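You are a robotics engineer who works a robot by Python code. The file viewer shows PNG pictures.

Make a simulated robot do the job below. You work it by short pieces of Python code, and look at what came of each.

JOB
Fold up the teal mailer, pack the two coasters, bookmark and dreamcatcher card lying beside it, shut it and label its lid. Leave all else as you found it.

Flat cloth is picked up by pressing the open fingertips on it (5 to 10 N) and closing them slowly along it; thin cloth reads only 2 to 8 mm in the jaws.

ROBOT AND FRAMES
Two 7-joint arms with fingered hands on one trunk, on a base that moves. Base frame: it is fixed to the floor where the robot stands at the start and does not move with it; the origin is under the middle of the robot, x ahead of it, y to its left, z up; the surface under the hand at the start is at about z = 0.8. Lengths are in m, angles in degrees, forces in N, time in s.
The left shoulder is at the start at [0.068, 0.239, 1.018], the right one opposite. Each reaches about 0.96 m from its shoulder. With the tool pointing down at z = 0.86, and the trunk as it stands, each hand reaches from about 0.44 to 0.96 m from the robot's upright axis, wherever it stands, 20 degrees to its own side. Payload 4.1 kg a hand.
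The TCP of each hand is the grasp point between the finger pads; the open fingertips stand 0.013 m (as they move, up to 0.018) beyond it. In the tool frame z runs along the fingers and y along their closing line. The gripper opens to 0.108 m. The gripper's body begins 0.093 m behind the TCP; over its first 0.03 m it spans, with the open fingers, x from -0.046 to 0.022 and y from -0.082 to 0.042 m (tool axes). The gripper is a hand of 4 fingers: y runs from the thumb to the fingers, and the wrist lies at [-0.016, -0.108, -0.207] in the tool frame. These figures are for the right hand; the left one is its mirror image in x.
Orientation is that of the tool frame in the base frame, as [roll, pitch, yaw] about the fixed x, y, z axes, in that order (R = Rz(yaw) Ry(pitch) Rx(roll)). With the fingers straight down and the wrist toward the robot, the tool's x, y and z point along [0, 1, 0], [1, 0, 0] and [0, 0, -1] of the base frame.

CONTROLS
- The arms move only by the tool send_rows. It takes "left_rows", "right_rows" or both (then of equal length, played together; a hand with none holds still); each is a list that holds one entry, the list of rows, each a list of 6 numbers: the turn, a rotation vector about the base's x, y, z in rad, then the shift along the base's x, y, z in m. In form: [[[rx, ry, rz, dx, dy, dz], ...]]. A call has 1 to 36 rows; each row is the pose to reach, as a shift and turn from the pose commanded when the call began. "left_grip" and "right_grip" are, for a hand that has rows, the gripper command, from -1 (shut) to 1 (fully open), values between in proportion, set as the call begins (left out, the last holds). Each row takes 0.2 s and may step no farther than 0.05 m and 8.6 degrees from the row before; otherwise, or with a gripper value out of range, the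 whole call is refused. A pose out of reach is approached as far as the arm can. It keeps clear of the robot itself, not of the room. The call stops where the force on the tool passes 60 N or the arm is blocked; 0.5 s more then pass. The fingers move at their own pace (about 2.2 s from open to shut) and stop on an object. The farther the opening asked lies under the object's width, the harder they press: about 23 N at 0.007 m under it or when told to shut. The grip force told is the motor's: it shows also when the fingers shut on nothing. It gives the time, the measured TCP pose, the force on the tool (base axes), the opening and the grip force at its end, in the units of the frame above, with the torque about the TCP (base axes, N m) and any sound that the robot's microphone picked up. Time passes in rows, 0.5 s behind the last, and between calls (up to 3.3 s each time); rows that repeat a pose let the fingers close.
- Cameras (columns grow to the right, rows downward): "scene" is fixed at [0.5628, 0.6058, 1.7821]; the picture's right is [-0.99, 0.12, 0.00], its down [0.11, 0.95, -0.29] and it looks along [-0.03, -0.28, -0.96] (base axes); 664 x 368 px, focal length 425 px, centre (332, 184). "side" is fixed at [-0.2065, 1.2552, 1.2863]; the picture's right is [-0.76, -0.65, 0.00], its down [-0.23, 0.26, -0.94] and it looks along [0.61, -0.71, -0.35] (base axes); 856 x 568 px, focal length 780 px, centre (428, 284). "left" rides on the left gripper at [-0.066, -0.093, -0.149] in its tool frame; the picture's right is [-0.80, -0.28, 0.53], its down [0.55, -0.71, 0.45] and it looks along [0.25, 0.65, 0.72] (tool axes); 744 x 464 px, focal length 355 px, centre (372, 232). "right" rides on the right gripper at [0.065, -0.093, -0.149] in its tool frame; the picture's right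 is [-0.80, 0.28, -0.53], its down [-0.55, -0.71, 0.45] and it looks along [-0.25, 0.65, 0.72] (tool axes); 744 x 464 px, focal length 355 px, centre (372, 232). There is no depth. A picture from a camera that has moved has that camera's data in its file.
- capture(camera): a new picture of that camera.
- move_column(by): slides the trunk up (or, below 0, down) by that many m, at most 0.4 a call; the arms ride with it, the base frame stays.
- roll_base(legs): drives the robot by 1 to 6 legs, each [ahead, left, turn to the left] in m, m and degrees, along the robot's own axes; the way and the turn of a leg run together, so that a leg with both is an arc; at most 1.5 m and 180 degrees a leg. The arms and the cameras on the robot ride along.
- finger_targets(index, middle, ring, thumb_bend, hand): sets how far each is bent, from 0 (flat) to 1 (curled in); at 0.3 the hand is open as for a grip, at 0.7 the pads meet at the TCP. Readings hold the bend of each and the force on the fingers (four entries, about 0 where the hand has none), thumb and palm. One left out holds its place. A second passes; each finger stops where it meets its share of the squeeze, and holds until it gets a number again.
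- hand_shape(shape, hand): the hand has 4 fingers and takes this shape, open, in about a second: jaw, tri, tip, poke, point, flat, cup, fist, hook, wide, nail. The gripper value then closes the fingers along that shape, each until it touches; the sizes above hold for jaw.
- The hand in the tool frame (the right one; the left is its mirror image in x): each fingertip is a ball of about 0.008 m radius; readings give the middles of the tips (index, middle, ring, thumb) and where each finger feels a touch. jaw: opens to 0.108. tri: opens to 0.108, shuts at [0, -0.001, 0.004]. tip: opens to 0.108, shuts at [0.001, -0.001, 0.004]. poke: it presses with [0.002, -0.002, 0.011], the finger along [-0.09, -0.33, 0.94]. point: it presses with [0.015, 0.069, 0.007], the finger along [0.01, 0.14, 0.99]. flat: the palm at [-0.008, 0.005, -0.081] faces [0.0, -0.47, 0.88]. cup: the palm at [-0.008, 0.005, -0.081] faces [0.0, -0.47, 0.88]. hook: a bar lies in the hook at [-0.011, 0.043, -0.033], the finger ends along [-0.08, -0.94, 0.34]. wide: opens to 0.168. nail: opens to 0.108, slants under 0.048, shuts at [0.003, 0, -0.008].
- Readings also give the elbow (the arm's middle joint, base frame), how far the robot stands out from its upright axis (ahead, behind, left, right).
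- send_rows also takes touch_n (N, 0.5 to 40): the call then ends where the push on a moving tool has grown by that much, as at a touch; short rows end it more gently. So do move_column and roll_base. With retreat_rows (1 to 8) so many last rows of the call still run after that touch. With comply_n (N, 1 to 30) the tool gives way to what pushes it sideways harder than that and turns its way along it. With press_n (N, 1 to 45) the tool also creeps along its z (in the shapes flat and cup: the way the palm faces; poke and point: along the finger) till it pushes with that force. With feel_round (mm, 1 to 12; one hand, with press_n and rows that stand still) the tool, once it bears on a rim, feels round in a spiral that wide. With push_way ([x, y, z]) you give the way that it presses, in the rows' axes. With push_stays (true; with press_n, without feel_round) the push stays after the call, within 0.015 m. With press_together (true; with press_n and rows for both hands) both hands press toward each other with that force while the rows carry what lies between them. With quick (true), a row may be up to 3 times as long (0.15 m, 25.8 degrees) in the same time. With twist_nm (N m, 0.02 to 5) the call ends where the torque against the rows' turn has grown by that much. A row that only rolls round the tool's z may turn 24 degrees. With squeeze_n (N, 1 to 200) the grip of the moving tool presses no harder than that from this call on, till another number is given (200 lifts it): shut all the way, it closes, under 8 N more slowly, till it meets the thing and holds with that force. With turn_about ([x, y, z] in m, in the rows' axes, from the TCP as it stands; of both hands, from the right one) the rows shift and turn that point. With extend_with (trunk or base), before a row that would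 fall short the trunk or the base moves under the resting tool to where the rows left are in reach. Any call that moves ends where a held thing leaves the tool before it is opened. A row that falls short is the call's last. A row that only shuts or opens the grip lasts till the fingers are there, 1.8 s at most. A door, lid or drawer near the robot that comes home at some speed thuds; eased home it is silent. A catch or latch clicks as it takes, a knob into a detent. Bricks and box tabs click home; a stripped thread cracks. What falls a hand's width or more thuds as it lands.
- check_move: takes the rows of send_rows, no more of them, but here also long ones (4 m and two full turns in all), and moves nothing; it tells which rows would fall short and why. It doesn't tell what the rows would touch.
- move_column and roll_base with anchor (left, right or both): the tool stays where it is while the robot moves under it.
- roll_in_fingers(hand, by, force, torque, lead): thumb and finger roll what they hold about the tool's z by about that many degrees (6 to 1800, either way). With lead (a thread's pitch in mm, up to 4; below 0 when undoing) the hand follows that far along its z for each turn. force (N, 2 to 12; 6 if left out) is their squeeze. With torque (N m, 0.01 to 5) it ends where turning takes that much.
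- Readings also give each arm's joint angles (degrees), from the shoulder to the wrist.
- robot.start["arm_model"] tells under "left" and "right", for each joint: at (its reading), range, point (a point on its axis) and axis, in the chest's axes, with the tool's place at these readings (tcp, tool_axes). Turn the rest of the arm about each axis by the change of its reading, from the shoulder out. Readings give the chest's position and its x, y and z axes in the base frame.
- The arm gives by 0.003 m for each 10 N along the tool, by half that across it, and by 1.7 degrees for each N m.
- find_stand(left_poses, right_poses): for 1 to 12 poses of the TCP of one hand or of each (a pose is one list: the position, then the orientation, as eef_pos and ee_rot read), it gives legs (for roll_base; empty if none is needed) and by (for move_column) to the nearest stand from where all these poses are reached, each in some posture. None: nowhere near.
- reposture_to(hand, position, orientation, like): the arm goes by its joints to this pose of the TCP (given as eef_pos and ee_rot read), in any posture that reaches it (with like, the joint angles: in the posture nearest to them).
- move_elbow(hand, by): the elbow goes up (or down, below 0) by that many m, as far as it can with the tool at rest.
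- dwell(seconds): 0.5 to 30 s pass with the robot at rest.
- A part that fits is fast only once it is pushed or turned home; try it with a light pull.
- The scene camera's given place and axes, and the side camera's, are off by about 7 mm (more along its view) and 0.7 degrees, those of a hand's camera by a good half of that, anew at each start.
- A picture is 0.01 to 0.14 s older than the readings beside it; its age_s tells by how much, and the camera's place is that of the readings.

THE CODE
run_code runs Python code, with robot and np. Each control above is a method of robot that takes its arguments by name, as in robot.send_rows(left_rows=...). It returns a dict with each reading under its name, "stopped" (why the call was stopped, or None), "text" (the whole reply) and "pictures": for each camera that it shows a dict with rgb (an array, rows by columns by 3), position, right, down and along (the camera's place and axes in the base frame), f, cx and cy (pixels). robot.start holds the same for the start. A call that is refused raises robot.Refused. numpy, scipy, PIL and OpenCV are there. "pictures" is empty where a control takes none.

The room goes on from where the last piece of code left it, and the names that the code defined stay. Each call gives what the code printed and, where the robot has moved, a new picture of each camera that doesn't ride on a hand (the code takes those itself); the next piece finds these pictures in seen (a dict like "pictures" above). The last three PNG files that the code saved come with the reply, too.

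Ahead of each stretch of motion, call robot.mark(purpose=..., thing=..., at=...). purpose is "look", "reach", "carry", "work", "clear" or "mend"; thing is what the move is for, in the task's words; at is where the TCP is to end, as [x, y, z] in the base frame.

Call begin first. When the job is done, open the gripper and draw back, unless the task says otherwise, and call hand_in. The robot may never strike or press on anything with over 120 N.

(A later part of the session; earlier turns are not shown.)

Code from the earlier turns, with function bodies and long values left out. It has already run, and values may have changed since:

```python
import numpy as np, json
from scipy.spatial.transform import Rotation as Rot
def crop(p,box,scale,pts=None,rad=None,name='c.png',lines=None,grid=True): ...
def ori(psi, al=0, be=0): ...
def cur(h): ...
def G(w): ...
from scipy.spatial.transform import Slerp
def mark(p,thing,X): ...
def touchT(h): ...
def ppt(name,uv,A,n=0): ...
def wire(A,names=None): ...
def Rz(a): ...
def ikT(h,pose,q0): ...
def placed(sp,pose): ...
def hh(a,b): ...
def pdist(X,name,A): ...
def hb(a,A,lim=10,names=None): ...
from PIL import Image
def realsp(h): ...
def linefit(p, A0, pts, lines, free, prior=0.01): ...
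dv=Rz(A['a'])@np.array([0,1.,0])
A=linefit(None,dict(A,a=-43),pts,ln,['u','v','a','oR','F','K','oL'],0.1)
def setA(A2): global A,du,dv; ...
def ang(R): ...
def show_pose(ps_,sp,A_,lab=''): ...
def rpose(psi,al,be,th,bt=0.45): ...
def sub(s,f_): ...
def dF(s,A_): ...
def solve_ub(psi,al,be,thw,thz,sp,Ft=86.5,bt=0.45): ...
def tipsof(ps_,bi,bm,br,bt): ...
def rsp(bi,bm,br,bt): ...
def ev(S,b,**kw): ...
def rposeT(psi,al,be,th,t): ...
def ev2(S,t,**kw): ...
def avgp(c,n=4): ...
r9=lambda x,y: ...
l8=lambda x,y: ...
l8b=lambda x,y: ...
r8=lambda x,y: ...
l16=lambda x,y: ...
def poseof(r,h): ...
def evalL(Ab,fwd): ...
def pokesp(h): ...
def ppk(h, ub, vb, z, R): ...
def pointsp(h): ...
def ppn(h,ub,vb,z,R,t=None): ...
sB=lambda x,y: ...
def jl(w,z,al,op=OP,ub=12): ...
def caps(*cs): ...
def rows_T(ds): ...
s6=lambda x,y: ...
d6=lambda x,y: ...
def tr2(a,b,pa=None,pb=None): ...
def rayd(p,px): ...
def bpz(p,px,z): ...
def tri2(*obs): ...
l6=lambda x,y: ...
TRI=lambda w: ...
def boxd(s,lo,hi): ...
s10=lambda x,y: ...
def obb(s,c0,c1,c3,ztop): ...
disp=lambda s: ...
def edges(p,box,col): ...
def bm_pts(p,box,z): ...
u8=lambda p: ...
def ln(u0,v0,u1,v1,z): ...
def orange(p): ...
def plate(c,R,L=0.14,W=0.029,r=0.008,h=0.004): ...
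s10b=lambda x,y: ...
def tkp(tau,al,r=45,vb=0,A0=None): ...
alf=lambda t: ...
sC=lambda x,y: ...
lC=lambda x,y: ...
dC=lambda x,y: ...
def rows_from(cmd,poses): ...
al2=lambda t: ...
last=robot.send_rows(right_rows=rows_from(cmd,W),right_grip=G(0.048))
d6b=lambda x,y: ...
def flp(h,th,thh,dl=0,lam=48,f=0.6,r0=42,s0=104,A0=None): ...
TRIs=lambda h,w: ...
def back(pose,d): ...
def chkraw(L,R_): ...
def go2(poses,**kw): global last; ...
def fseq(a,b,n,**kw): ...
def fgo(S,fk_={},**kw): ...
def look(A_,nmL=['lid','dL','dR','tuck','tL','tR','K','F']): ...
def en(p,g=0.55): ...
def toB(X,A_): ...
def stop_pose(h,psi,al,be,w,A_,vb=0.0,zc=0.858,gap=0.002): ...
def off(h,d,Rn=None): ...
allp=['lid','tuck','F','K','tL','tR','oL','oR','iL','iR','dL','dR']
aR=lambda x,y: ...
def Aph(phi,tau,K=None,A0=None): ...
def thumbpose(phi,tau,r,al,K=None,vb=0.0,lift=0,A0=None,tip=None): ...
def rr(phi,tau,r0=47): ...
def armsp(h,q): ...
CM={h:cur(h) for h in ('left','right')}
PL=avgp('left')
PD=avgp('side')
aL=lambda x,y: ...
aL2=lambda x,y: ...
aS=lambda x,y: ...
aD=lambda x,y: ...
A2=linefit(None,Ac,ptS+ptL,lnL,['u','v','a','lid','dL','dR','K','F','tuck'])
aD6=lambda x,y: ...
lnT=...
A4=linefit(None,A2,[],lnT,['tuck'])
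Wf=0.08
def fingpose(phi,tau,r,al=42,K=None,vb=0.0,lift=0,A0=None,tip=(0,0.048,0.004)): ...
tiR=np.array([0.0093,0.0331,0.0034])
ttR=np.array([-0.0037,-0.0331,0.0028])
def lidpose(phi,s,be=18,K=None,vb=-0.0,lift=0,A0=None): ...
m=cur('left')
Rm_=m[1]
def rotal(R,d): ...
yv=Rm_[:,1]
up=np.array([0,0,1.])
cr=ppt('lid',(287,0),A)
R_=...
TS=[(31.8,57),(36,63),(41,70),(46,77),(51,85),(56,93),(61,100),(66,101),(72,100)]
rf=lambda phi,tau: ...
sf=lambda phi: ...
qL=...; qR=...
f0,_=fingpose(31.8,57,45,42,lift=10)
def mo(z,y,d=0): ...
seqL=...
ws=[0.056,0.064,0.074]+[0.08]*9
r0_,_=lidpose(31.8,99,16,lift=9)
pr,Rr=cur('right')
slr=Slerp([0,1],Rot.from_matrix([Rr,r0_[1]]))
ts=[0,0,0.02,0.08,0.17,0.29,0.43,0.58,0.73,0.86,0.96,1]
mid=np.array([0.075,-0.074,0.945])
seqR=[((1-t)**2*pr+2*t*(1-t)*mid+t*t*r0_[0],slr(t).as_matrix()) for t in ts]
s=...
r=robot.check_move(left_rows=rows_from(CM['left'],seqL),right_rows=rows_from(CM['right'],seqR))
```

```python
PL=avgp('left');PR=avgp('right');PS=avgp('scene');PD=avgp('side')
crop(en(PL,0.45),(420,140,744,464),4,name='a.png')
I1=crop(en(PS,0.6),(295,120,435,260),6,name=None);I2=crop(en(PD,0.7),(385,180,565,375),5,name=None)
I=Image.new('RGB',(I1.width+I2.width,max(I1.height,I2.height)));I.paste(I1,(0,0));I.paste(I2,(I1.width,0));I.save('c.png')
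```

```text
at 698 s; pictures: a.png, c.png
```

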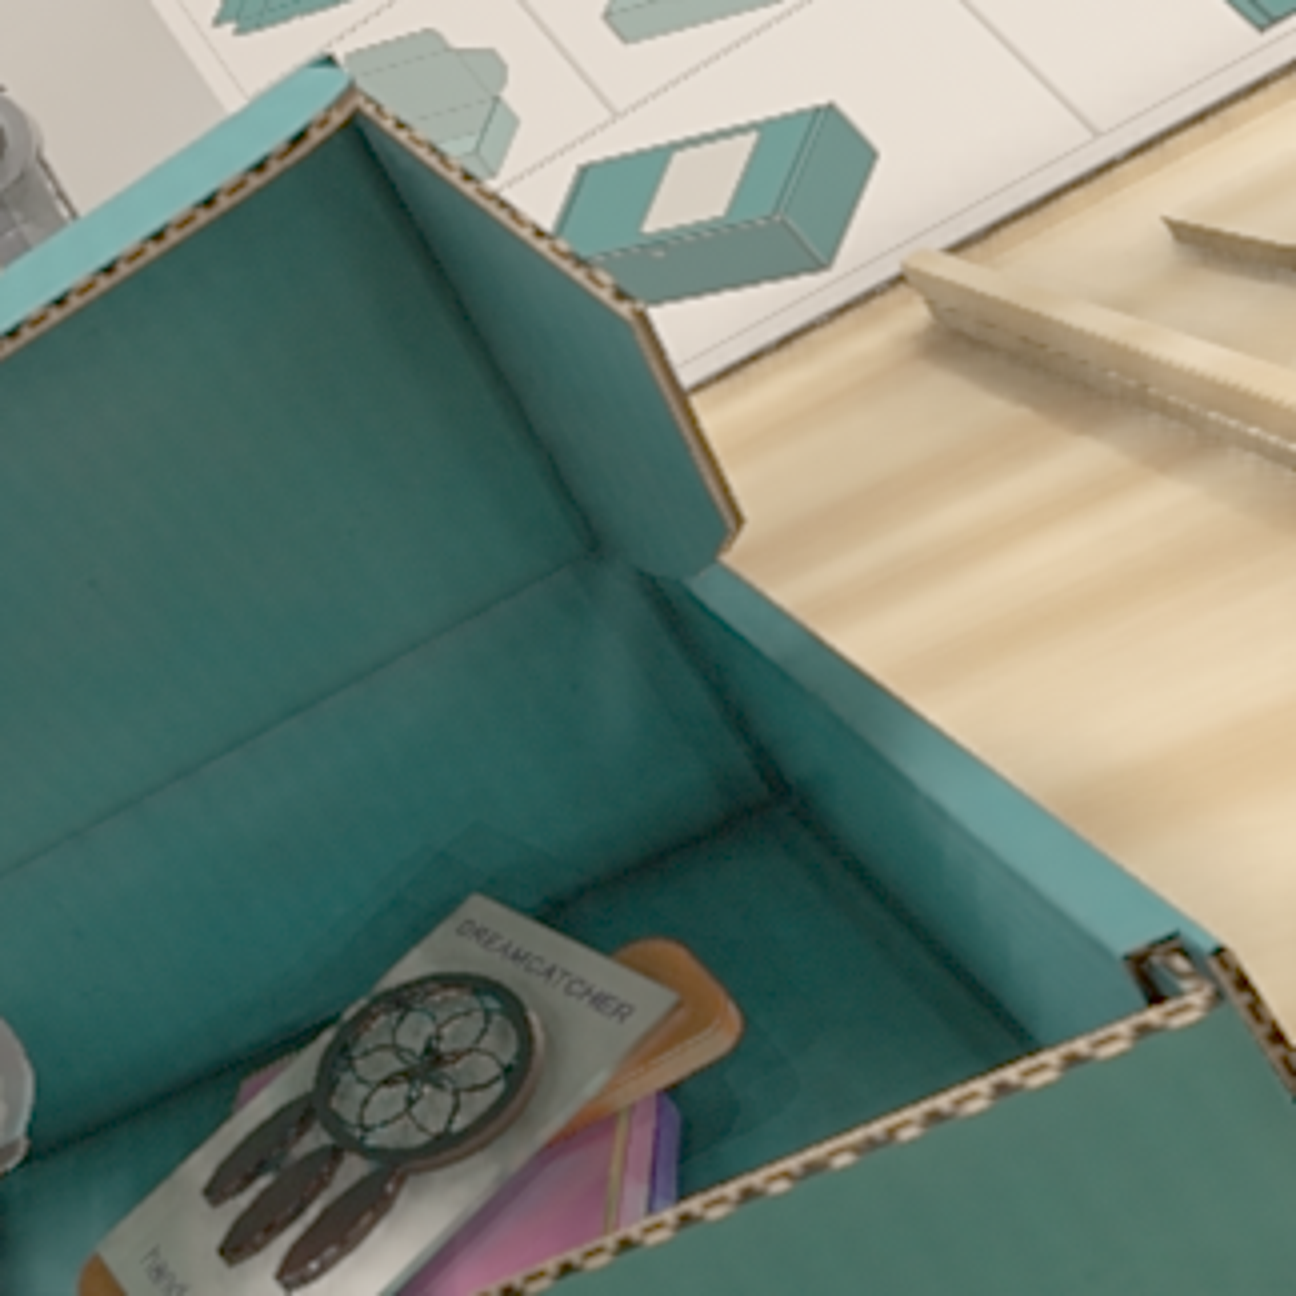

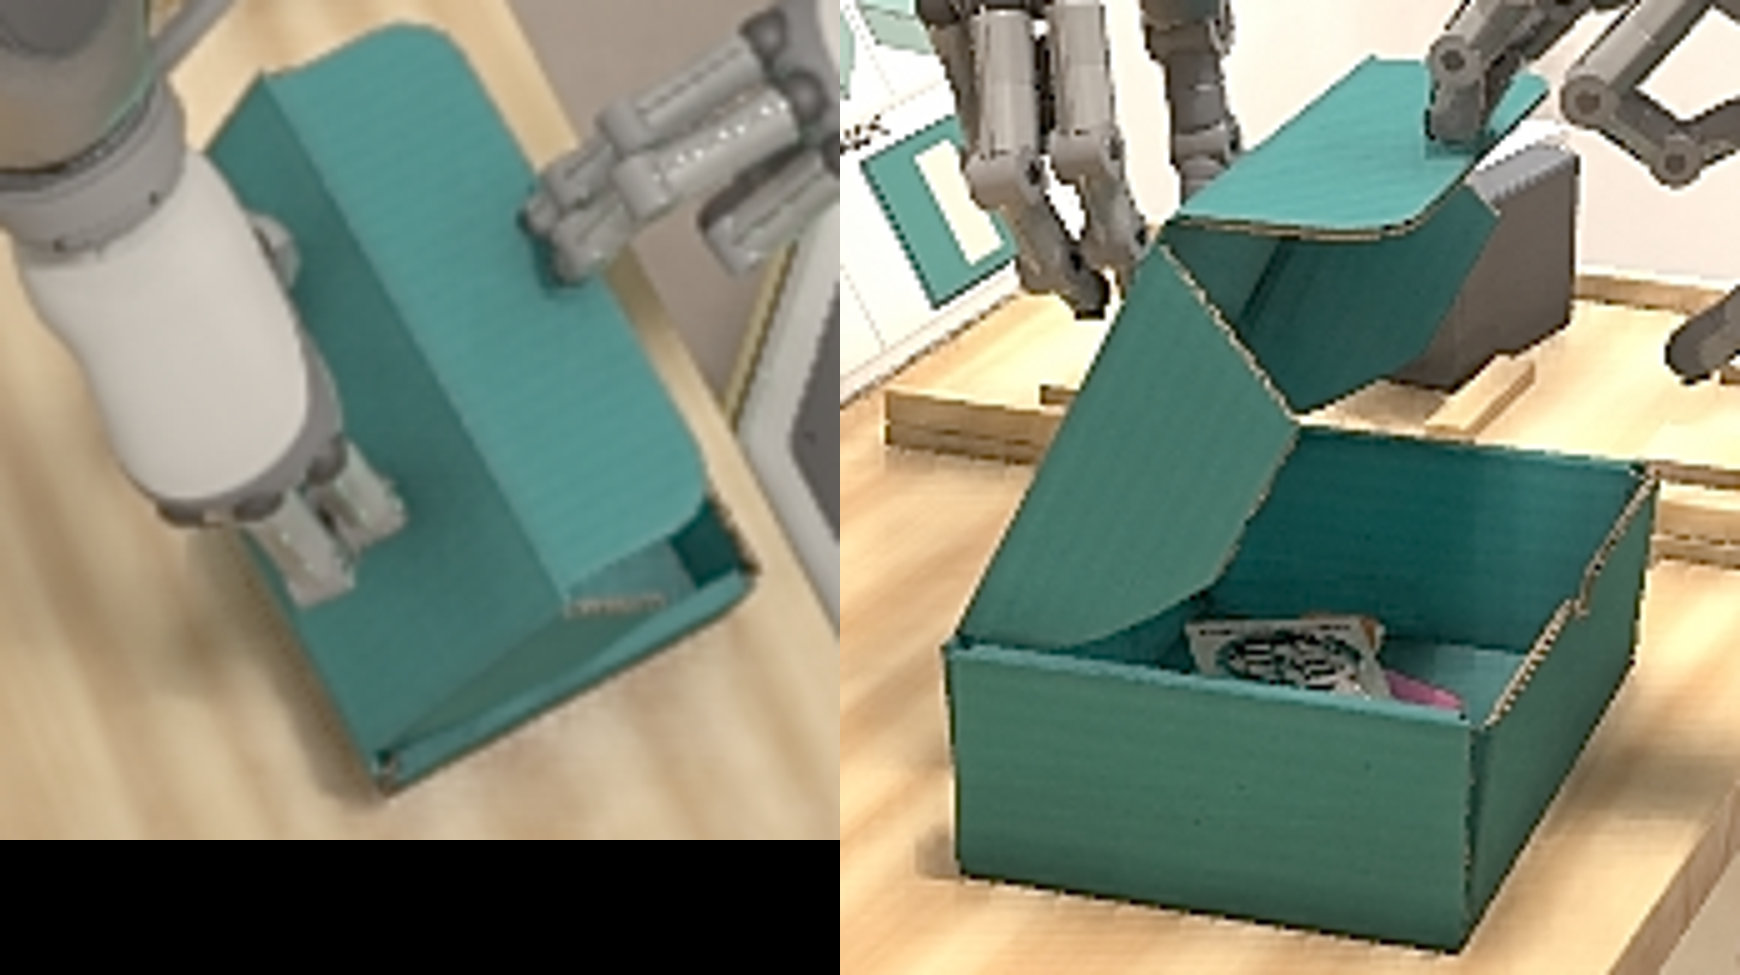

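```python
aL=lambda x,y:np.array([420+x/4,140+y/4])
Ac=dict(A,u=-0.04,lid=31,dL=84,dR=84,tuck=60)
ptL=[('lid',(287,-102.5),-0.8,aL(330,57),PL),('dR',(259,-162),0,aL(640,312),PL),('dR',(208,-162),0,aL(738,522),PL),('F',(-142.5,-110.5),0,aL(1212,985),PL),('tR',(-70.5,-190),-0.8,aL(1128,958),PL)]
lnL=[('tR',(-70,-183),(70,-183),-0.8,aL(725,562),PL),('tR',(-70,-183),(70,-183),-0.8,aL(1205,935),PL),('tR',(-70,-190),(70,-190),-0.8,aL(720,615),PL),
 ('tuck',(349,-80),(349,80),0,aL(0,350),PL),('tuck',(349,-80),(349,80),0,aL(280,150),PL),('base',(73,-100),(73,100),0.8,aL(775,797),PL),('base',(73,-100),(73,100),0.8,aL(40,1152),PL),
 ('lid',(142.5,-100),(142.5,100),0.8,aL(595,552),PL),('lid',(142.5,-100),(142.5,100),0.8,aL(0,878),PL),('F',(-142.5,-100),(-142.5,100),0,aL(530,1285),PL)]
linefit(None,Ac,ptL,lnL,['u','v','a','z','lid','dR','K','F','tuck'])
ptS=[('lid',(287,-102.5),0,aS(263,72),PS),('F',(-142.5,110.5),0,aS(760,570),PS),('dL',(259,162),0,aS(665,602),PS),('dL',(280,102.5),0,aS(567,607),PS),
     ('lid',(287,102.5),0,aD(1167,226),PD),('base',(-74,113),0,aD(1460,952),PD),('base',(74,113),0,aD(960,875),PD),('K',(142.5,110.5),0,aD(945,648),PD),('dL',(208,162),0,aD(1217,580),PD),('dL',(259,162),0,aD(1297,428),PD),('F',(-142.5,-110.5),0,aD(1658,475),PD),('F',(-142.5,110.5),0,aD(1486,725),PD),('dR',(259,-162),0,aD(1498,215),PD),('dR',(208,-162),0,aD(1425,350),PD),('tuck',(287,-97.5),0,aD(1372,58),PD),('tuck',(346,-88),0,aD(1548,88),PD)]
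A3=linefit(None,Ac,ptS,[],['u','v','a','lid','dL','dR','K','F','z','roll','pitch','tuck'])
A2=linefit(None,Ac,ptS+ptL,lnL,['u','v','a','lid','dL','dR','K','F','tuck'])
for h,k in (('left','tuck'),('right','lid')):
    s=realsp(h);dd,q=pdist(s[0],k,A2);dd=(dd-s[1])*1000
    print(h,[(l,round(float(d),1),q_.round().tolist()) for l,d,q_ in zip(s[2],dd,q) if d<9])
```

```text
{'u': np.float64(-45.8), 'v': np.float64(-79.3), 'a': np.float64(3.5), 'z': np.float64(0.7), 'lid': np.float64(33.2), 'dR': np.float64(81.5), 'K': np.float64(82.6), 'F': np.float64(88.5), 'tuck': np.float64(63.9)} res [-0.  -1.   0.2  0.5 -0.1 -0.4  1.   0.3 -0.3 -0.8 -1.5 -1.1  0.5  1.4
 -1.2 -2.8 -3.1  0.3 -0.2  2.9]
{'u': np.float64(-41.3), 'v': np.float64(-79.8), 'a': np.float64(3.6), 'lid': np.float64(31.0), 'dL': np.float64(80.9), 'dR': np.float64(82.0), 'K': np.float64(85.0), 'F': np.float64(85.4), 'z': np.float64(-1.1), 'roll': np.float64(-0.1), 'pitch': np.float64(-0.2), 'tuck': np.float64(65.5)} res [ 0.2 -0.3 -0.7  0.7  0.2  0.3 -1.4  0.9  0.5 -0.7 -0.2  0.2  0.2 -0.2
 -0.3  0.3  0.  -0.4  0.5  0.2 -0.1 -0.6  0.9  0.1  0.3  0.7  0.3 -0.4
 -0.4  0.5 -0.3 -0. ]
{'u': np.float64(-44.3), 'v': np.float64(-79.4), 'a': np.float64(3.5), 'lid': np.float64(33.0), 'dL': np.float64(80.9), 'dR': np.float64(81.5), 'K': np.float64(83.0), 'F': np.float64(87.9), 'tuck': np.float64(63.6)} res [ 0.2 -0.3 -0.5  0.9  0.4  0.4 -1.5  1.1  0.1 -1.4  1.7 -0.3  1.9 -0.4
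 -0.3 -0.1 -0.1 -1.1  0.2 -0.6 -0.2 -1.4  0.6 -0.9  0.3  0.1  0.4 -0.9
 -0.6  0.  -0.4 -1.9  0.6 -0.2  0.5  1.3  0.  -0.1  1.   0.5 -1.5 -1.7
 -1.5 -1.2  0.5  0.8 -1.9 -2.4 -2.7  0.2 -0.2  2.8]
left [('i3', 3.1, [341.0, -10.0, -11.0]), ('m3', 3.7, [341.0, 9.0, -12.0])]
right [('i3', 7.9, [245.0, 41.0, -17.0]), ('i3', 2.8, [240.0, 37.0, -11.0]), ('t3', 7.5, [245.0, -35.0, -16.0]), ('t3', 4.0, [240.0, -31.0, -12.0])]
at 698 s; pictures: none, as the robot has not moved
```

```python
setA(dict(A2,u=-0.0432,K=83.8,lid=32.2,F=87,tuck=64))
rf=lambda phi,tau:44.5-7.7*np.radians(phi+tau-90)
sf=lambda phi:98-7.7*np.radians((phi-26)*0.8)
bef=lambda phi:float(np.interp(phi,[26,90],[16,4]))
CM={h:cur(h) for h in ('left','right')}
def both_rows(TS,liftR=1.0,liftL=0.0):
    return {'left':[fingpose(phi,tau,rf(phi,tau),lift=liftL)[0] for phi,tau in TS],'right':[lidpose(phi,sf(phi),bef(phi),vb=0.002*1000,lift=liftR)[0] for phi,tau in TS]}
TS=[(26,64),(26,72),(26.5,80),(28,85),(30.5,87),(34,88),(38,89),(42,90),(45,91)]
Q=both_rows(TS)
Q['left'][0]=fingpose(26,64,45,lift=3)[0];Q['right'][0]=lidpose(26,98,16,vb=2,lift=2.5)[0];Q['right'][1]=lidpose(26,98,16,vb=2,lift=2)[0]
print(CM['left'][0],CM['right'][0])
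for a_,b_ in zip(Q['left'],Q['right']): print((a_[0]*1000).round(1),(b_[0]*1000).round(1))
r=robot.check_move(**{h+'_rows':rows_from(CM[h],Q[h]) for h in Q});print(r['text'][:80])
if 'every row is in reach' in r['text']:
    mark('work','lid of the teal mailer',Q['right'][-1][0])
    go2(Q)
    look(Aph(*TS[-1]))
```

```text
[-0.11701619 -0.08483322  0.9819    ] [ 0.00921767 -0.07376011  0.9639    ]
[-108.4  -83.4  981.1] [  8.3 -74.8 964.1]
[-107.5  -83.3  972. ] [  7.8 -74.8 963.9]
[-107.4  -83.3  965.2] [  6.1 -74.9 963.1]
[-109.2  -83.4  959. ] [  3.8 -75.1 962. ]
[-113.4  -83.7  953. ] [  0.  -75.3 960.1]
[-119.3  -84.   945.5] [ -5.1 -75.6 957.1]
[-125.5  -84.4  936.7] [-10.8 -76.  953.4]
[-131.1  -84.8  927.5] [-16.1 -76.3 949.3]
[-134.7  -85.   920.3] [-19.9 -76.5 946. ]
every row is in reach
left fingertips at the last pose, as now bent (base frame)
t 700.7 stopped: None
  left T [-134.4  -85.4  920. ] rot [137.7, 0.1, 110.5] F [-2.3 -1.   2.9] w 0.0793 ff [2.8, 0.1, 0.0, 0.1, 0.0, 0.0] q [28.0, 7.0, -84.7, 105.9, -53.3, -102.3, 83.7]
     touch T [[-86.6, -96.2, 946.3], None, None, None]
  right T [-18.4 -76.  948. ] rot [-178.4, -12.1, -171.0] F [4.5 0.1 6.4] w 0.0513 ff [3.5, 0.1, 0.0, 0.0, 3.7, 0.0] q [54.6, 41.2, -50.9, 79.3, -81.6, 72.4, 138.5]
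     touch T [[-30.4, -40.4, 937.8], None, None, [-26.6, -113.2, 937.2]]
    left dev [ 0.3 -0.4 -0.3] torque [ 0.05 -0.18 -0.02] gf 0.1 bend [0.4, 0.41, 0.95, 0.41]
    right dev [1.4 0.5 2. ] torque [ 0.01 -0.    0.02] gf 0.1 bend [0.52, 0.51, 0.95, 0.5]
at 701 s; pictures: scene, side, a.png, b.png, c.png
```

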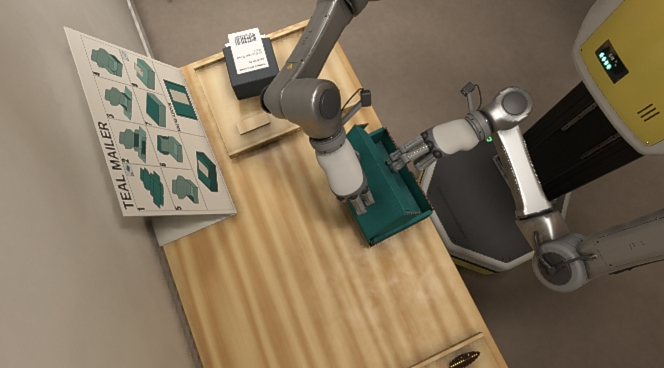

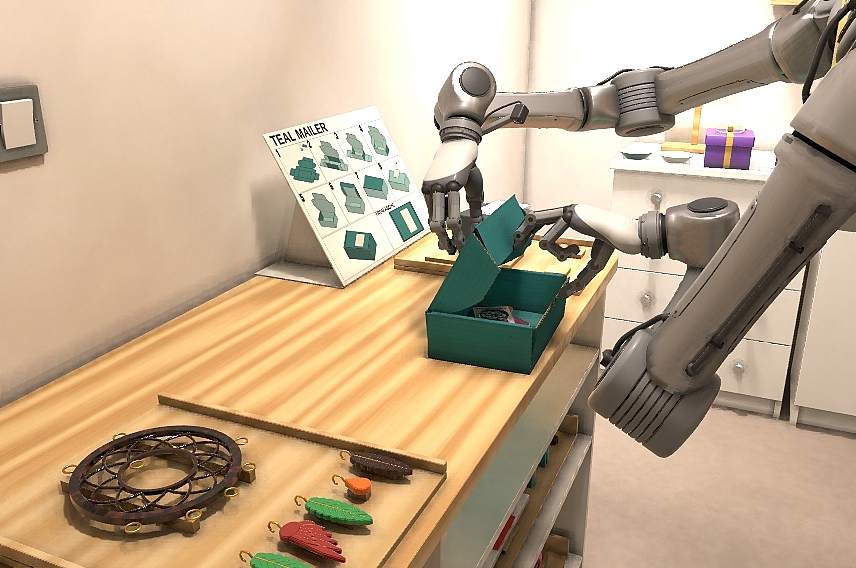

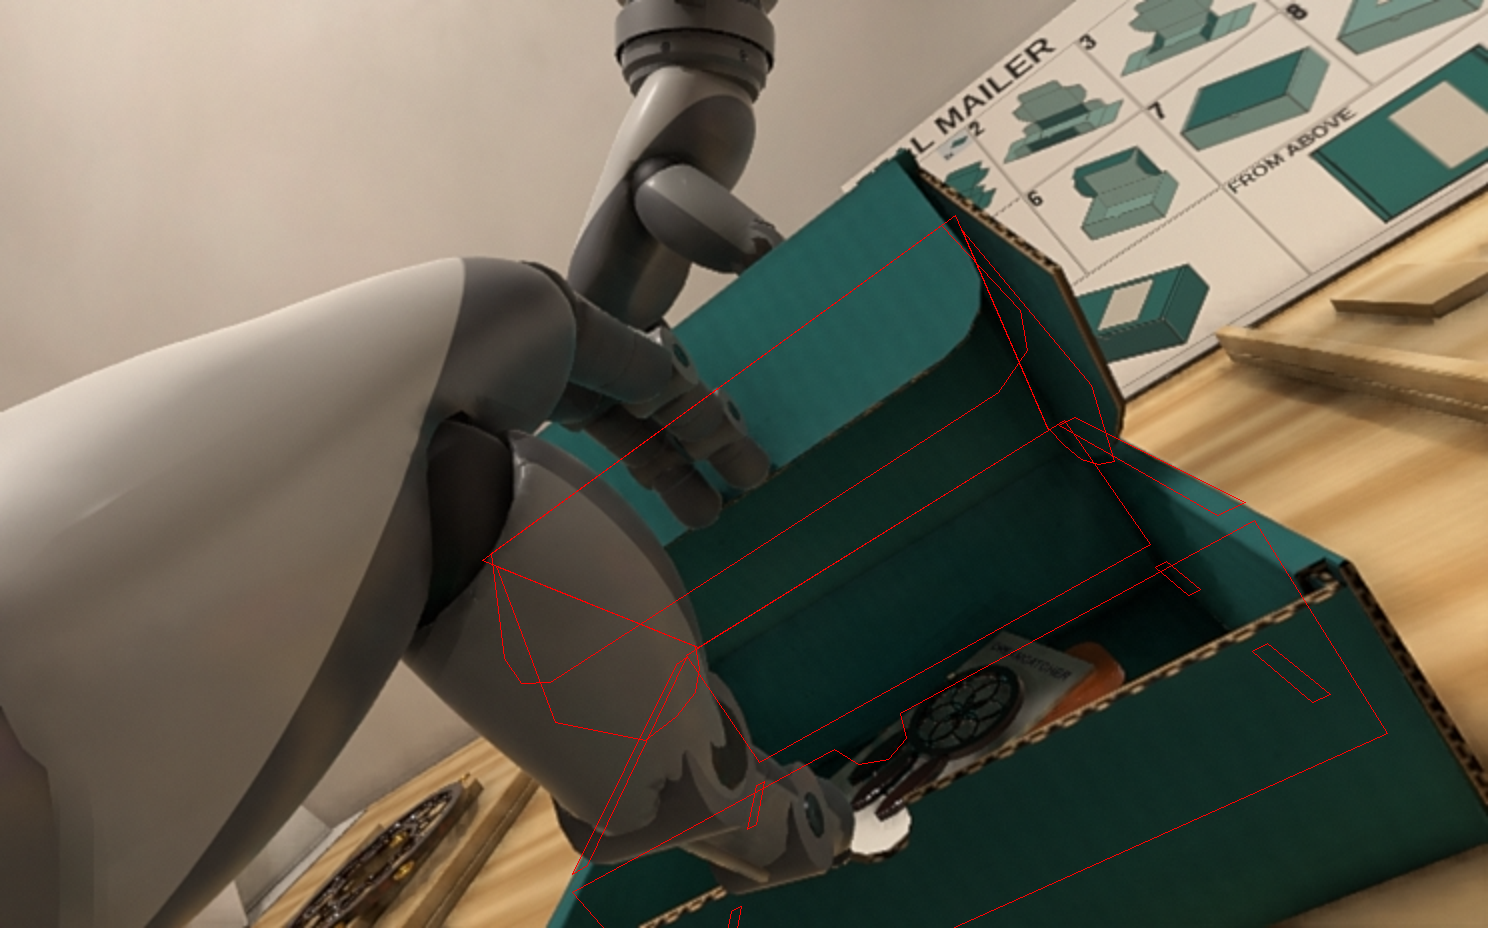

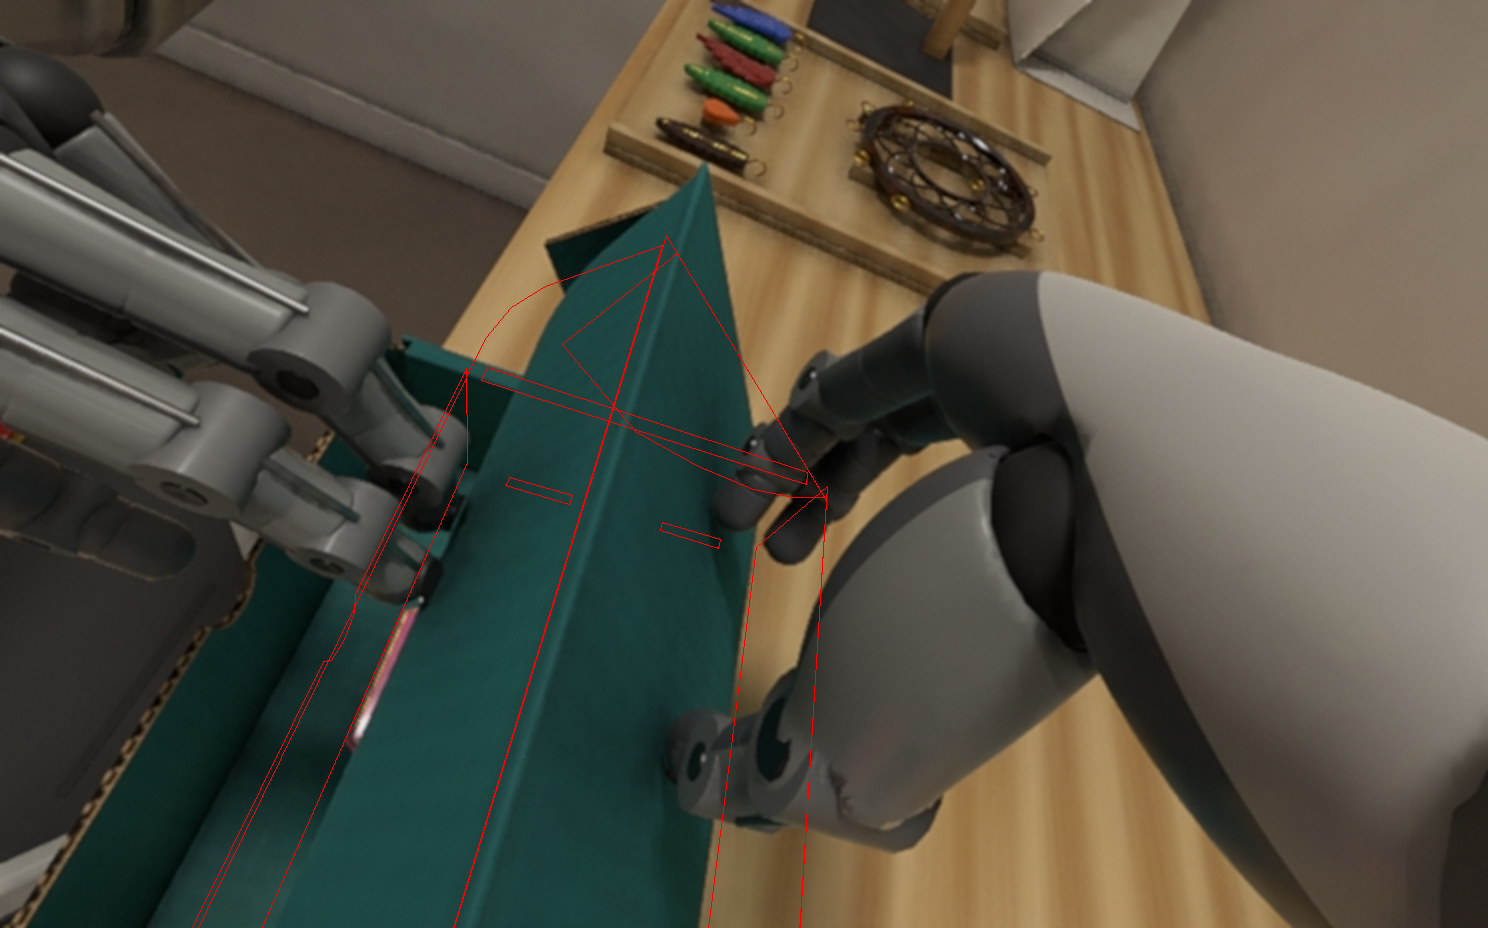

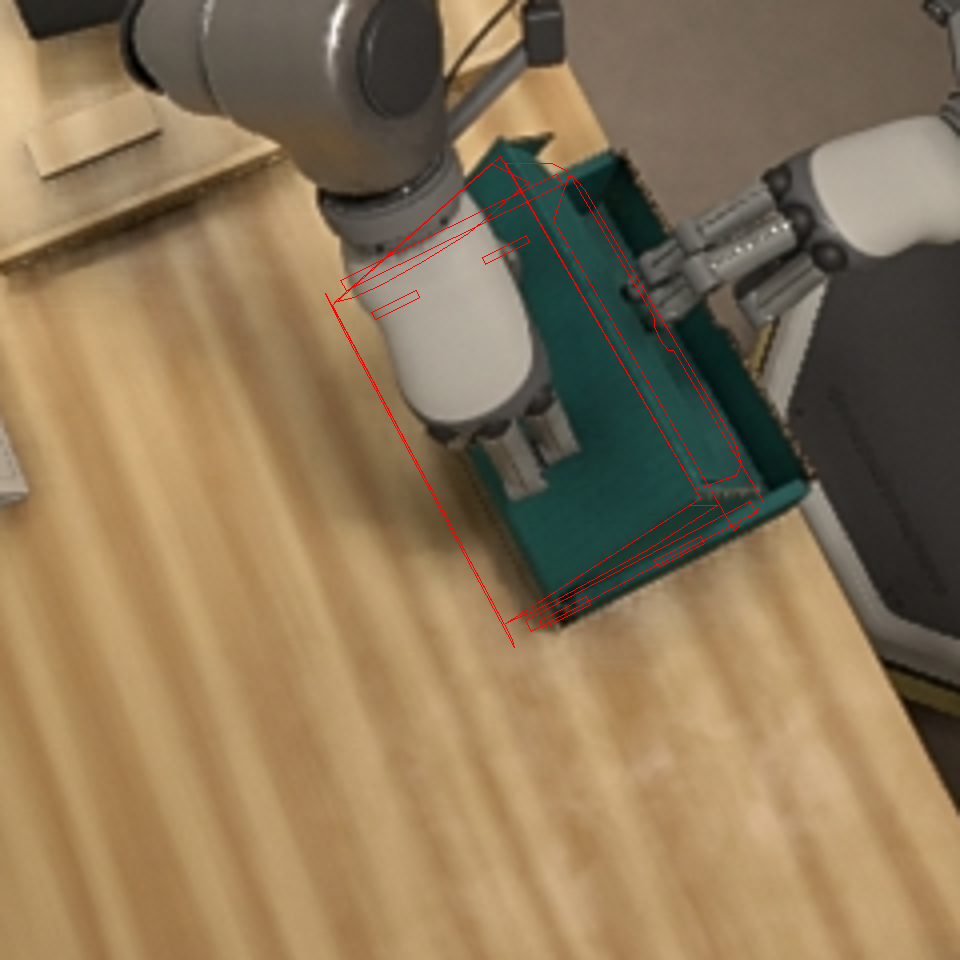

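```python
PL=avgp('left');PR=avgp('right');PS=avgp('scene');PD=avgp('side')
crop(en(PL,0.45),(420,60,744,430),4,name='a.png')
I1=crop(en(PS,0.6),(305,110,445,250),6,name=None);I2=crop(en(PD,0.7),(405,185,585,380),5,name=None)
I=Image.new('RGB',(I1.width+I2.width,max(I1.height,I2.height)));I.paste(I1,(0,0));I.paste(I2,(I1.width,0));I.save('c.png')
```

```text
at 701 s; pictures: a.png, c.png
```

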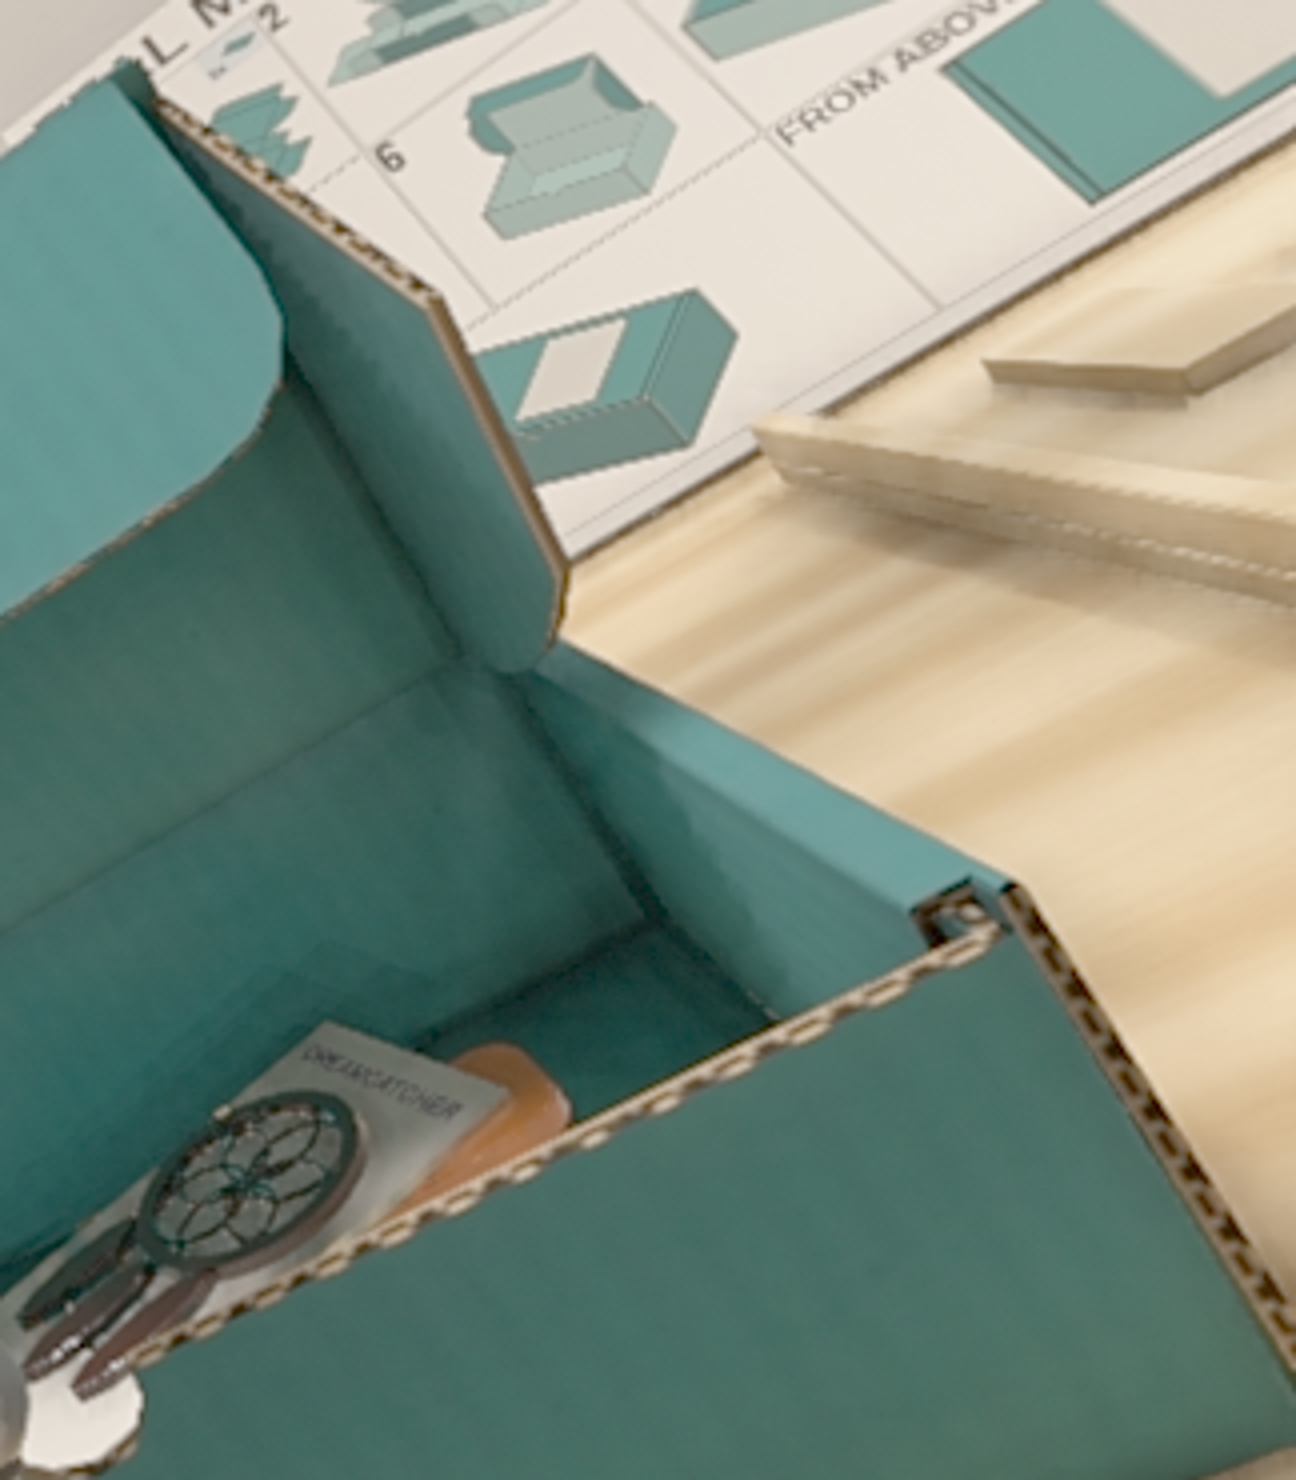

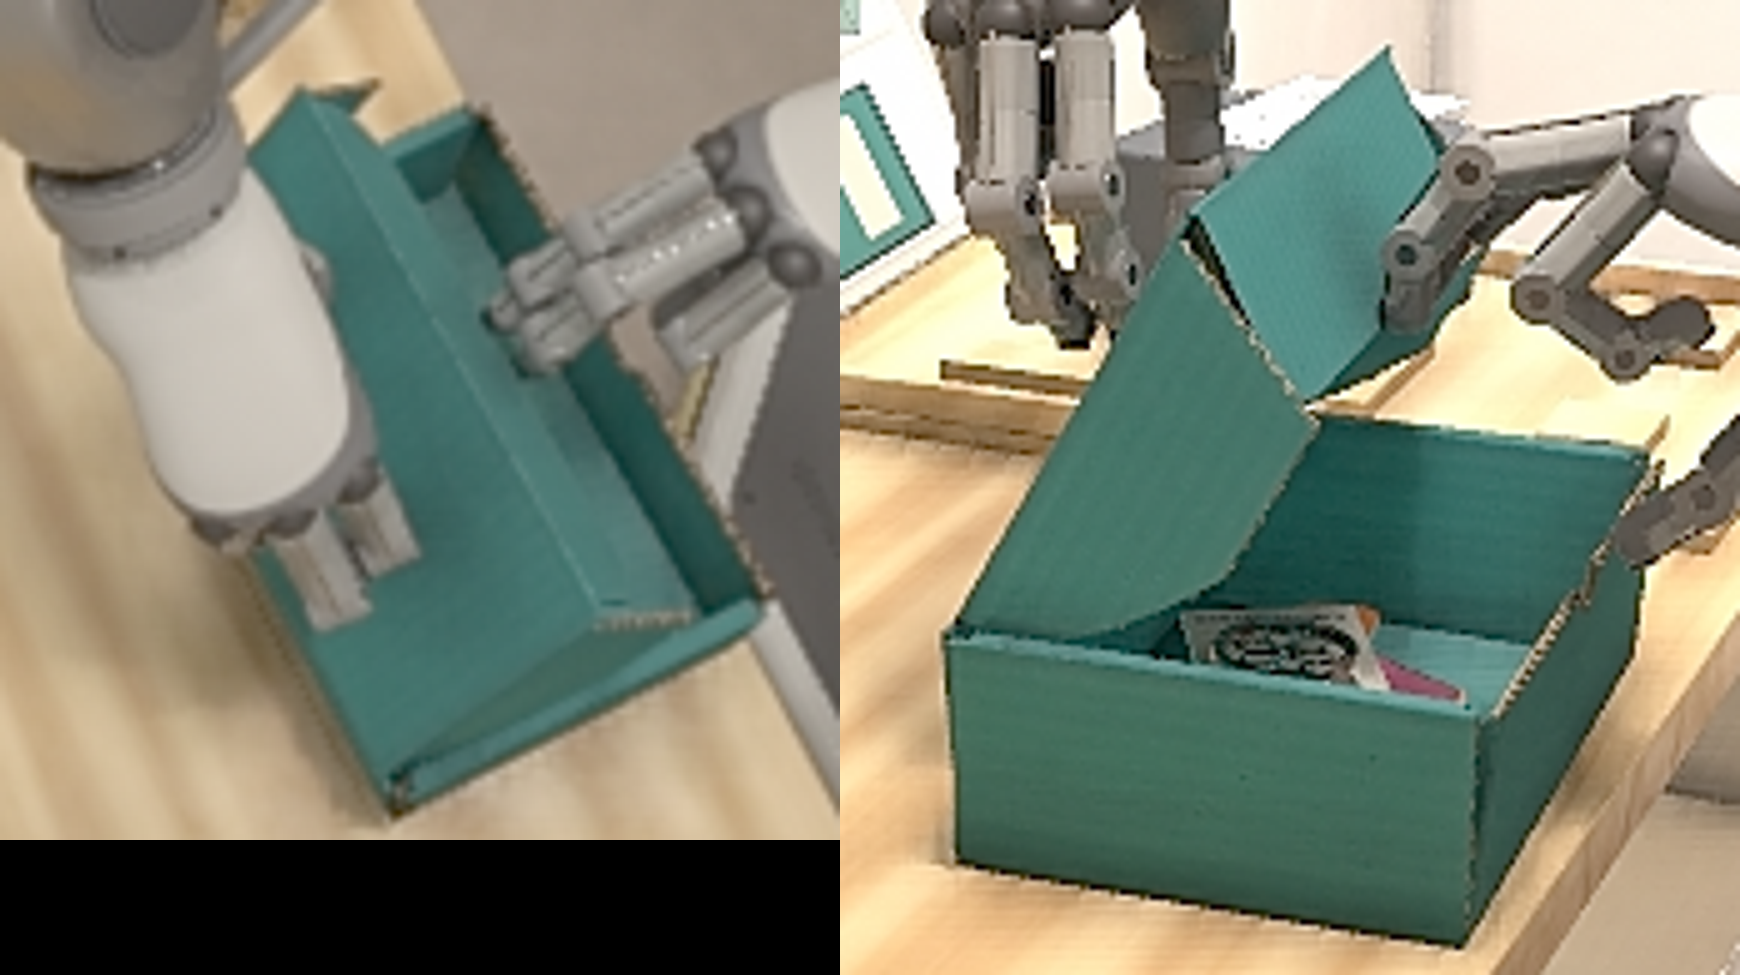

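```python
aL=lambda x,y:np.array([420+x/4,60+y/4]);aS=lambda x,y:np.array([305+x/6,110+y/6]);aD=lambda x,y:np.array([405+(x-840)/5,185+y/5])
Ac=dict(A,u=-0.074,lid=34,dL=81,dR=81,tuck=115)
ptL=[('lid',(287,-102.5),-0.8,aL(132,60),PL),('dR',(280,-102.5),0,aL(155,100),PL),('dR',(259,-162),0,aL(435,303),PL),('dR',(208,-162),0,aL(563,570),PL),('F',(-142.5,-110.5),0,aL(1003,928),PL),('tR',(-70.5,-190),-0.8,aL(912,908),PL)]
lnL=[('tR',(-70,-183),(70,-183),-0.8,aL(562,640),PL),('tR',(-70,-183),(70,-183),-0.8,aL(1000,875),PL),('tR',(-70,-190),(70,-190),-0.8,aL(620,740),PL),
 ('tuck',(349,-80),(349,80),0,aL(0,620),PL),('tuck',(349,-80),(349,80),0,aL(190,500),PL),('base',(73,-100),(73,100),0.8,aL(650,917),PL),('base',(73,-100),(73,100),0.8,aL(440,1035),PL),
 ('lid',(142.5,-100),(142.5,100),0.8,aL(455,655),PL),('lid',(142.5,-100),(142.5,100),0.8,aL(0,935),PL),('F',(-142.5,-100),(-142.5,100),0,aL(140,1358),PL)]
ptS=[('lid',(287,-102.5),0,aS(300,88),PS),('F',(-142.5,110.5),0,aS(770,595),PS),('F',(-142.5,-110.5),0,aS(478,107),PS),('dL',(259,162),0,aS(692,618),PS),('dL',(280,102.5),0,aS(595,625),PS),('dR',(259,-162),0,aS(380,80),PS),
     ('lid',(287,102.5),0,aD(1188,215),PD),('lid',(287,-102.5),0,aD(1388,47),PD),('base',(-74,113),0,aD(1462,947),PD),('base',(74,113),0,aD(957,862),PD),('K',(142.5,110.5),0,aD(943,635),PD),('dL',(208,162),0,aD(1228,577),PD),('dL',(259,162),0,aD(1317,422),PD),('F',(-142.5,-110.5),0,aD(1664,462),PD),('F',(-142.5,110.5),0,aD(1490,718),PD)]
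lnS=[('tuck',(287,97.5),(331,97.5),0,aD(1250,318),PD)]
A3=linefit(None,Ac,ptS,lnS,['u','v','a','lid','dL','dR','K','F','z','roll','pitch','tuck'])
A2=linefit(None,Ac,ptS+ptL,lnL+lnS,['u','v','a','lid','dL','dR','K','F','tuck'])
for h,k in (('left','tuck'),('right','lid')):
    s=realsp(h);dd,q=pdist(s[0],k,A2);dd=(dd-s[1])*1000
    print(h,[(l,round(float(d),1),q_.round().tolist()) for l,d,q_ in zip(s[2],dd,q) if d<9])
print(hb(realsp('left'),A2,30,allp))
```

```text
{'u': np.float64(-72.7), 'v': np.float64(-80.8), 'a': np.float64(2.6), 'lid': np.float64(31.7), 'dL': np.float64(82.3), 'dR': np.float64(81.5), 'K': np.float64(85.8), 'F': np.float64(85.2), 'z': np.float64(-1.0), 'roll': np.float64(0.0), 'pitch': np.float64(-0.3), 'tuck': np.float64(123.1)} res [ 0.4 -0.4 -0.3  1.3  0.4  0.4 -0.7  0.4 -0.8  0.2 -0.3  0.2  0.3 -0.2
  0.2 -0.1 -0.1 -0.   0.1  0.1  0.3  0.2  0.  -1.   0.   0.6 -0.8 -0.2
  1.4 -0.1 -0. ]
{'u': np.float64(-77.2), 'v': np.float64(-80.0), 'a': np.float64(2.4), 'lid': np.float64(36.3), 'dL': np.float64(83.9), 'dR': np.float64(82.2), 'K': np.float64(82.0), 'F': np.float64(87.2), 'tuck': np.float64(128.0)} res [ 1.2 -0.1  0.7  1.4  1.6  0.2 -0.8  0.3 -0.3  0.6  0.5  0.9  0.5  0.5
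  0.8  0.4  2.6  0.   2.5  0.3 -0.4  0.2 -0.1 -0.5  0.3  1.4  0.5 -0.7
  2.2 -0.6  0.1 -0.6  0.1 -0.7  0.6  0.4 -0.7 -1.3  0.2 -0.5 -2.7 -2.2
 -0.3 -1.7  4.  -0.2  1.4 -2.4 -0.8 -0.2  1.1  1.1  2.3]
left [('i3', 3.6, [343.0, -12.0, -12.0]), ('m3', 5.1, [343.0, 7.0, -13.0])]
right [('i3', 7.9, [229.0, 40.0, -17.0]), ('i3', 2.9, [224.0, 36.0, -11.0]), ('t3', 6.8, [230.0, -35.0, -16.0]), ('t3', 3.4, [224.0, -32.0, -12.0])]
{'tuck': (4, 'i3'), 'F': (15, 't3')}
at 701 s; pictures: none, as the robot has not moved
```

```python
setA(dict(A2,u=-0.0745,v=-0.0803,a=2.5,K=84.3,F=86,lid=33.5,dL=82,dR=82,tuck=123))
def Af(phi,th=None,tau=67,A0=None):
    A_=Aph(phi,tau,None,A0)
    if th is not None: A_.update(dL=th,dR=th)
    return A_
RT=10.0
def cornerR(phi,th,s=100,d=30,ap=37,mis=15,out=0,upn=0,A0=None):
    A_=Af(phi,th,A0=A0);dv_=Rz(A_['a'])@np.array([0,1.,0])
    R=Rot.from_rotvec(dv_*np.radians(90-phi-mis)).as_matrix()@Rz(A_['a'])@ori(79,ap)
    c=ppt('dR',(142.5+s,-(102.5+d)),A_,-RT)-dv_*out/1000
    nl=ppt('lid',(200,0),A_,-1)-ppt('lid',(200,0),A_,0)
    return (c+nl*upn-R@ttR,R),A_
tiL=np.array([-0.0095,0.048,0.004])
def flapL(phi,th,s=100,d=30,psi=-50,al=42,out=0,A0=None):
    A_=Af(phi,th,A0=A0);dv_=Rz(A_['a'])@np.array([0,1.,0]);R=Rz(A_['a'])@ori(psi,al)
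    return (ppt('dL',(142.5+s,102.5+d),A_,-RT)+dv_*out/1000-R@tiL,R),A_
qR=np.array(last['right_joint angles']);qL=np.array(last['left_joint angles'])
for phi,th in ((26,82),(26,95),(35,95),(45,95),(55,95)):
    pr_,A_=cornerR(phi,th,ap=40);pl_,_=flapL(phi,th)
    sL=placed(TRIs('left',Wf),pl_);sR=placed(TRIs('right',0.05),pr_)
    qR,e,mR,_=ikT('right',pr_,qR);qL,e2,mL,_=ikT('left',pl_,qL)
    tips=np.array([pr_[0]+pr_[1]@t for t in (tiR,[-0.0094,0.033,0.0041])])
    print(phi,th,'L',(pl_[0]*1000).round(),hb(sL,A_,15,allp),qL.round(),round(mL))
    print('     R',(pr_[0]*1000).round(),ang(pr_[1]),hb(sR,A_,15,allp),pdist(tips,'lid',A_)[1].round().tolist(),qR.round(),round(mR),'disp',disp(sR),disp(armsp('right',qR)[:3]),hb(armsp('left',qL)[:3],A_,40,allp))
```

```text
26 82 L [-87.  71. 917.] {'dL': (2, 'i3')} [ 16.  52. -56. 116. -46. -11.  89.] 28
     R [ -41. -172.  961.] (55, 18, 48) {'lid': (3, 'i3'), 'dR': (3, 't3')} [[256.0, -64.0, -12.0], [238.0, -67.0, -16.0]] [ 50.  59. -75.  76. -15.  61. 117.] 54 disp (102, 'wrist') (64, 'w6-') {}
26 95 L [-89.  65. 916.] {'dL': (2, 'i3')} [ 15.  50. -55. 117. -38. -13.  80.] 27
     R [ -43. -165.  960.] (55, 18, 48) {'lid': (0, 'i3'), 'dR': (2, 't3')} [[256.0, -57.0, -9.0], [238.0, -60.0, -13.0]] [ 55.  60. -85.  79.  -7.  58. 111.] 57 disp (103, 'wrist') (69, 'w6-') {}
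35 95 L [-100.   64.  904.] {'dL': (2, 'i3')} [ 11.  49. -54. 117. -38. -12.  76.] 27
     R [ -57. -166.  951.] (58, 23, 39) {'lid': (0, 'i3'), 'dR': (2, 't3')} [[256.0, -57.0, -9.0], [238.0, -60.0, -13.0]] [ 51.  62. -82.  85.  -9.  53. 103.] 59 disp (104, 'wrist') (78, 'w6-') {}
45 95 L [-110.   64.  889.] {'dL': (2, 'i3')} [  8.  47. -52. 116. -38. -10.  73.] 28
     R [ -70. -166.  938.] (62, 29, 29) {'lid': (0, 'i3'), 'dR': (2, 't3')} [[256.0, -57.0, -9.0], [238.0, -60.0, -13.0]] [ 45.  64. -77.  90. -12.  48.  94.] 54 disp (106, 'wrist') (89, 'w6-') {}
55 95 L [-117.   63.  872.] {'dL': (2, 'i3')} [  5.  44. -51. 115. -39.  -8.  71.] 29
     R [ -81. -167.  923.] (67, 34, 20) {'lid': (0, 'i3'), 'dR': (2, 't3')} [[256.0, -57.0, -9.0], [238.0, -60.0, -13.0]] [ 39.  64. -71.  93. -14.  45.  84.] 51 disp (108, 'wrist') (101, 'w6-') {}
at 701 s; pictures: none, as the robot has not moved
```

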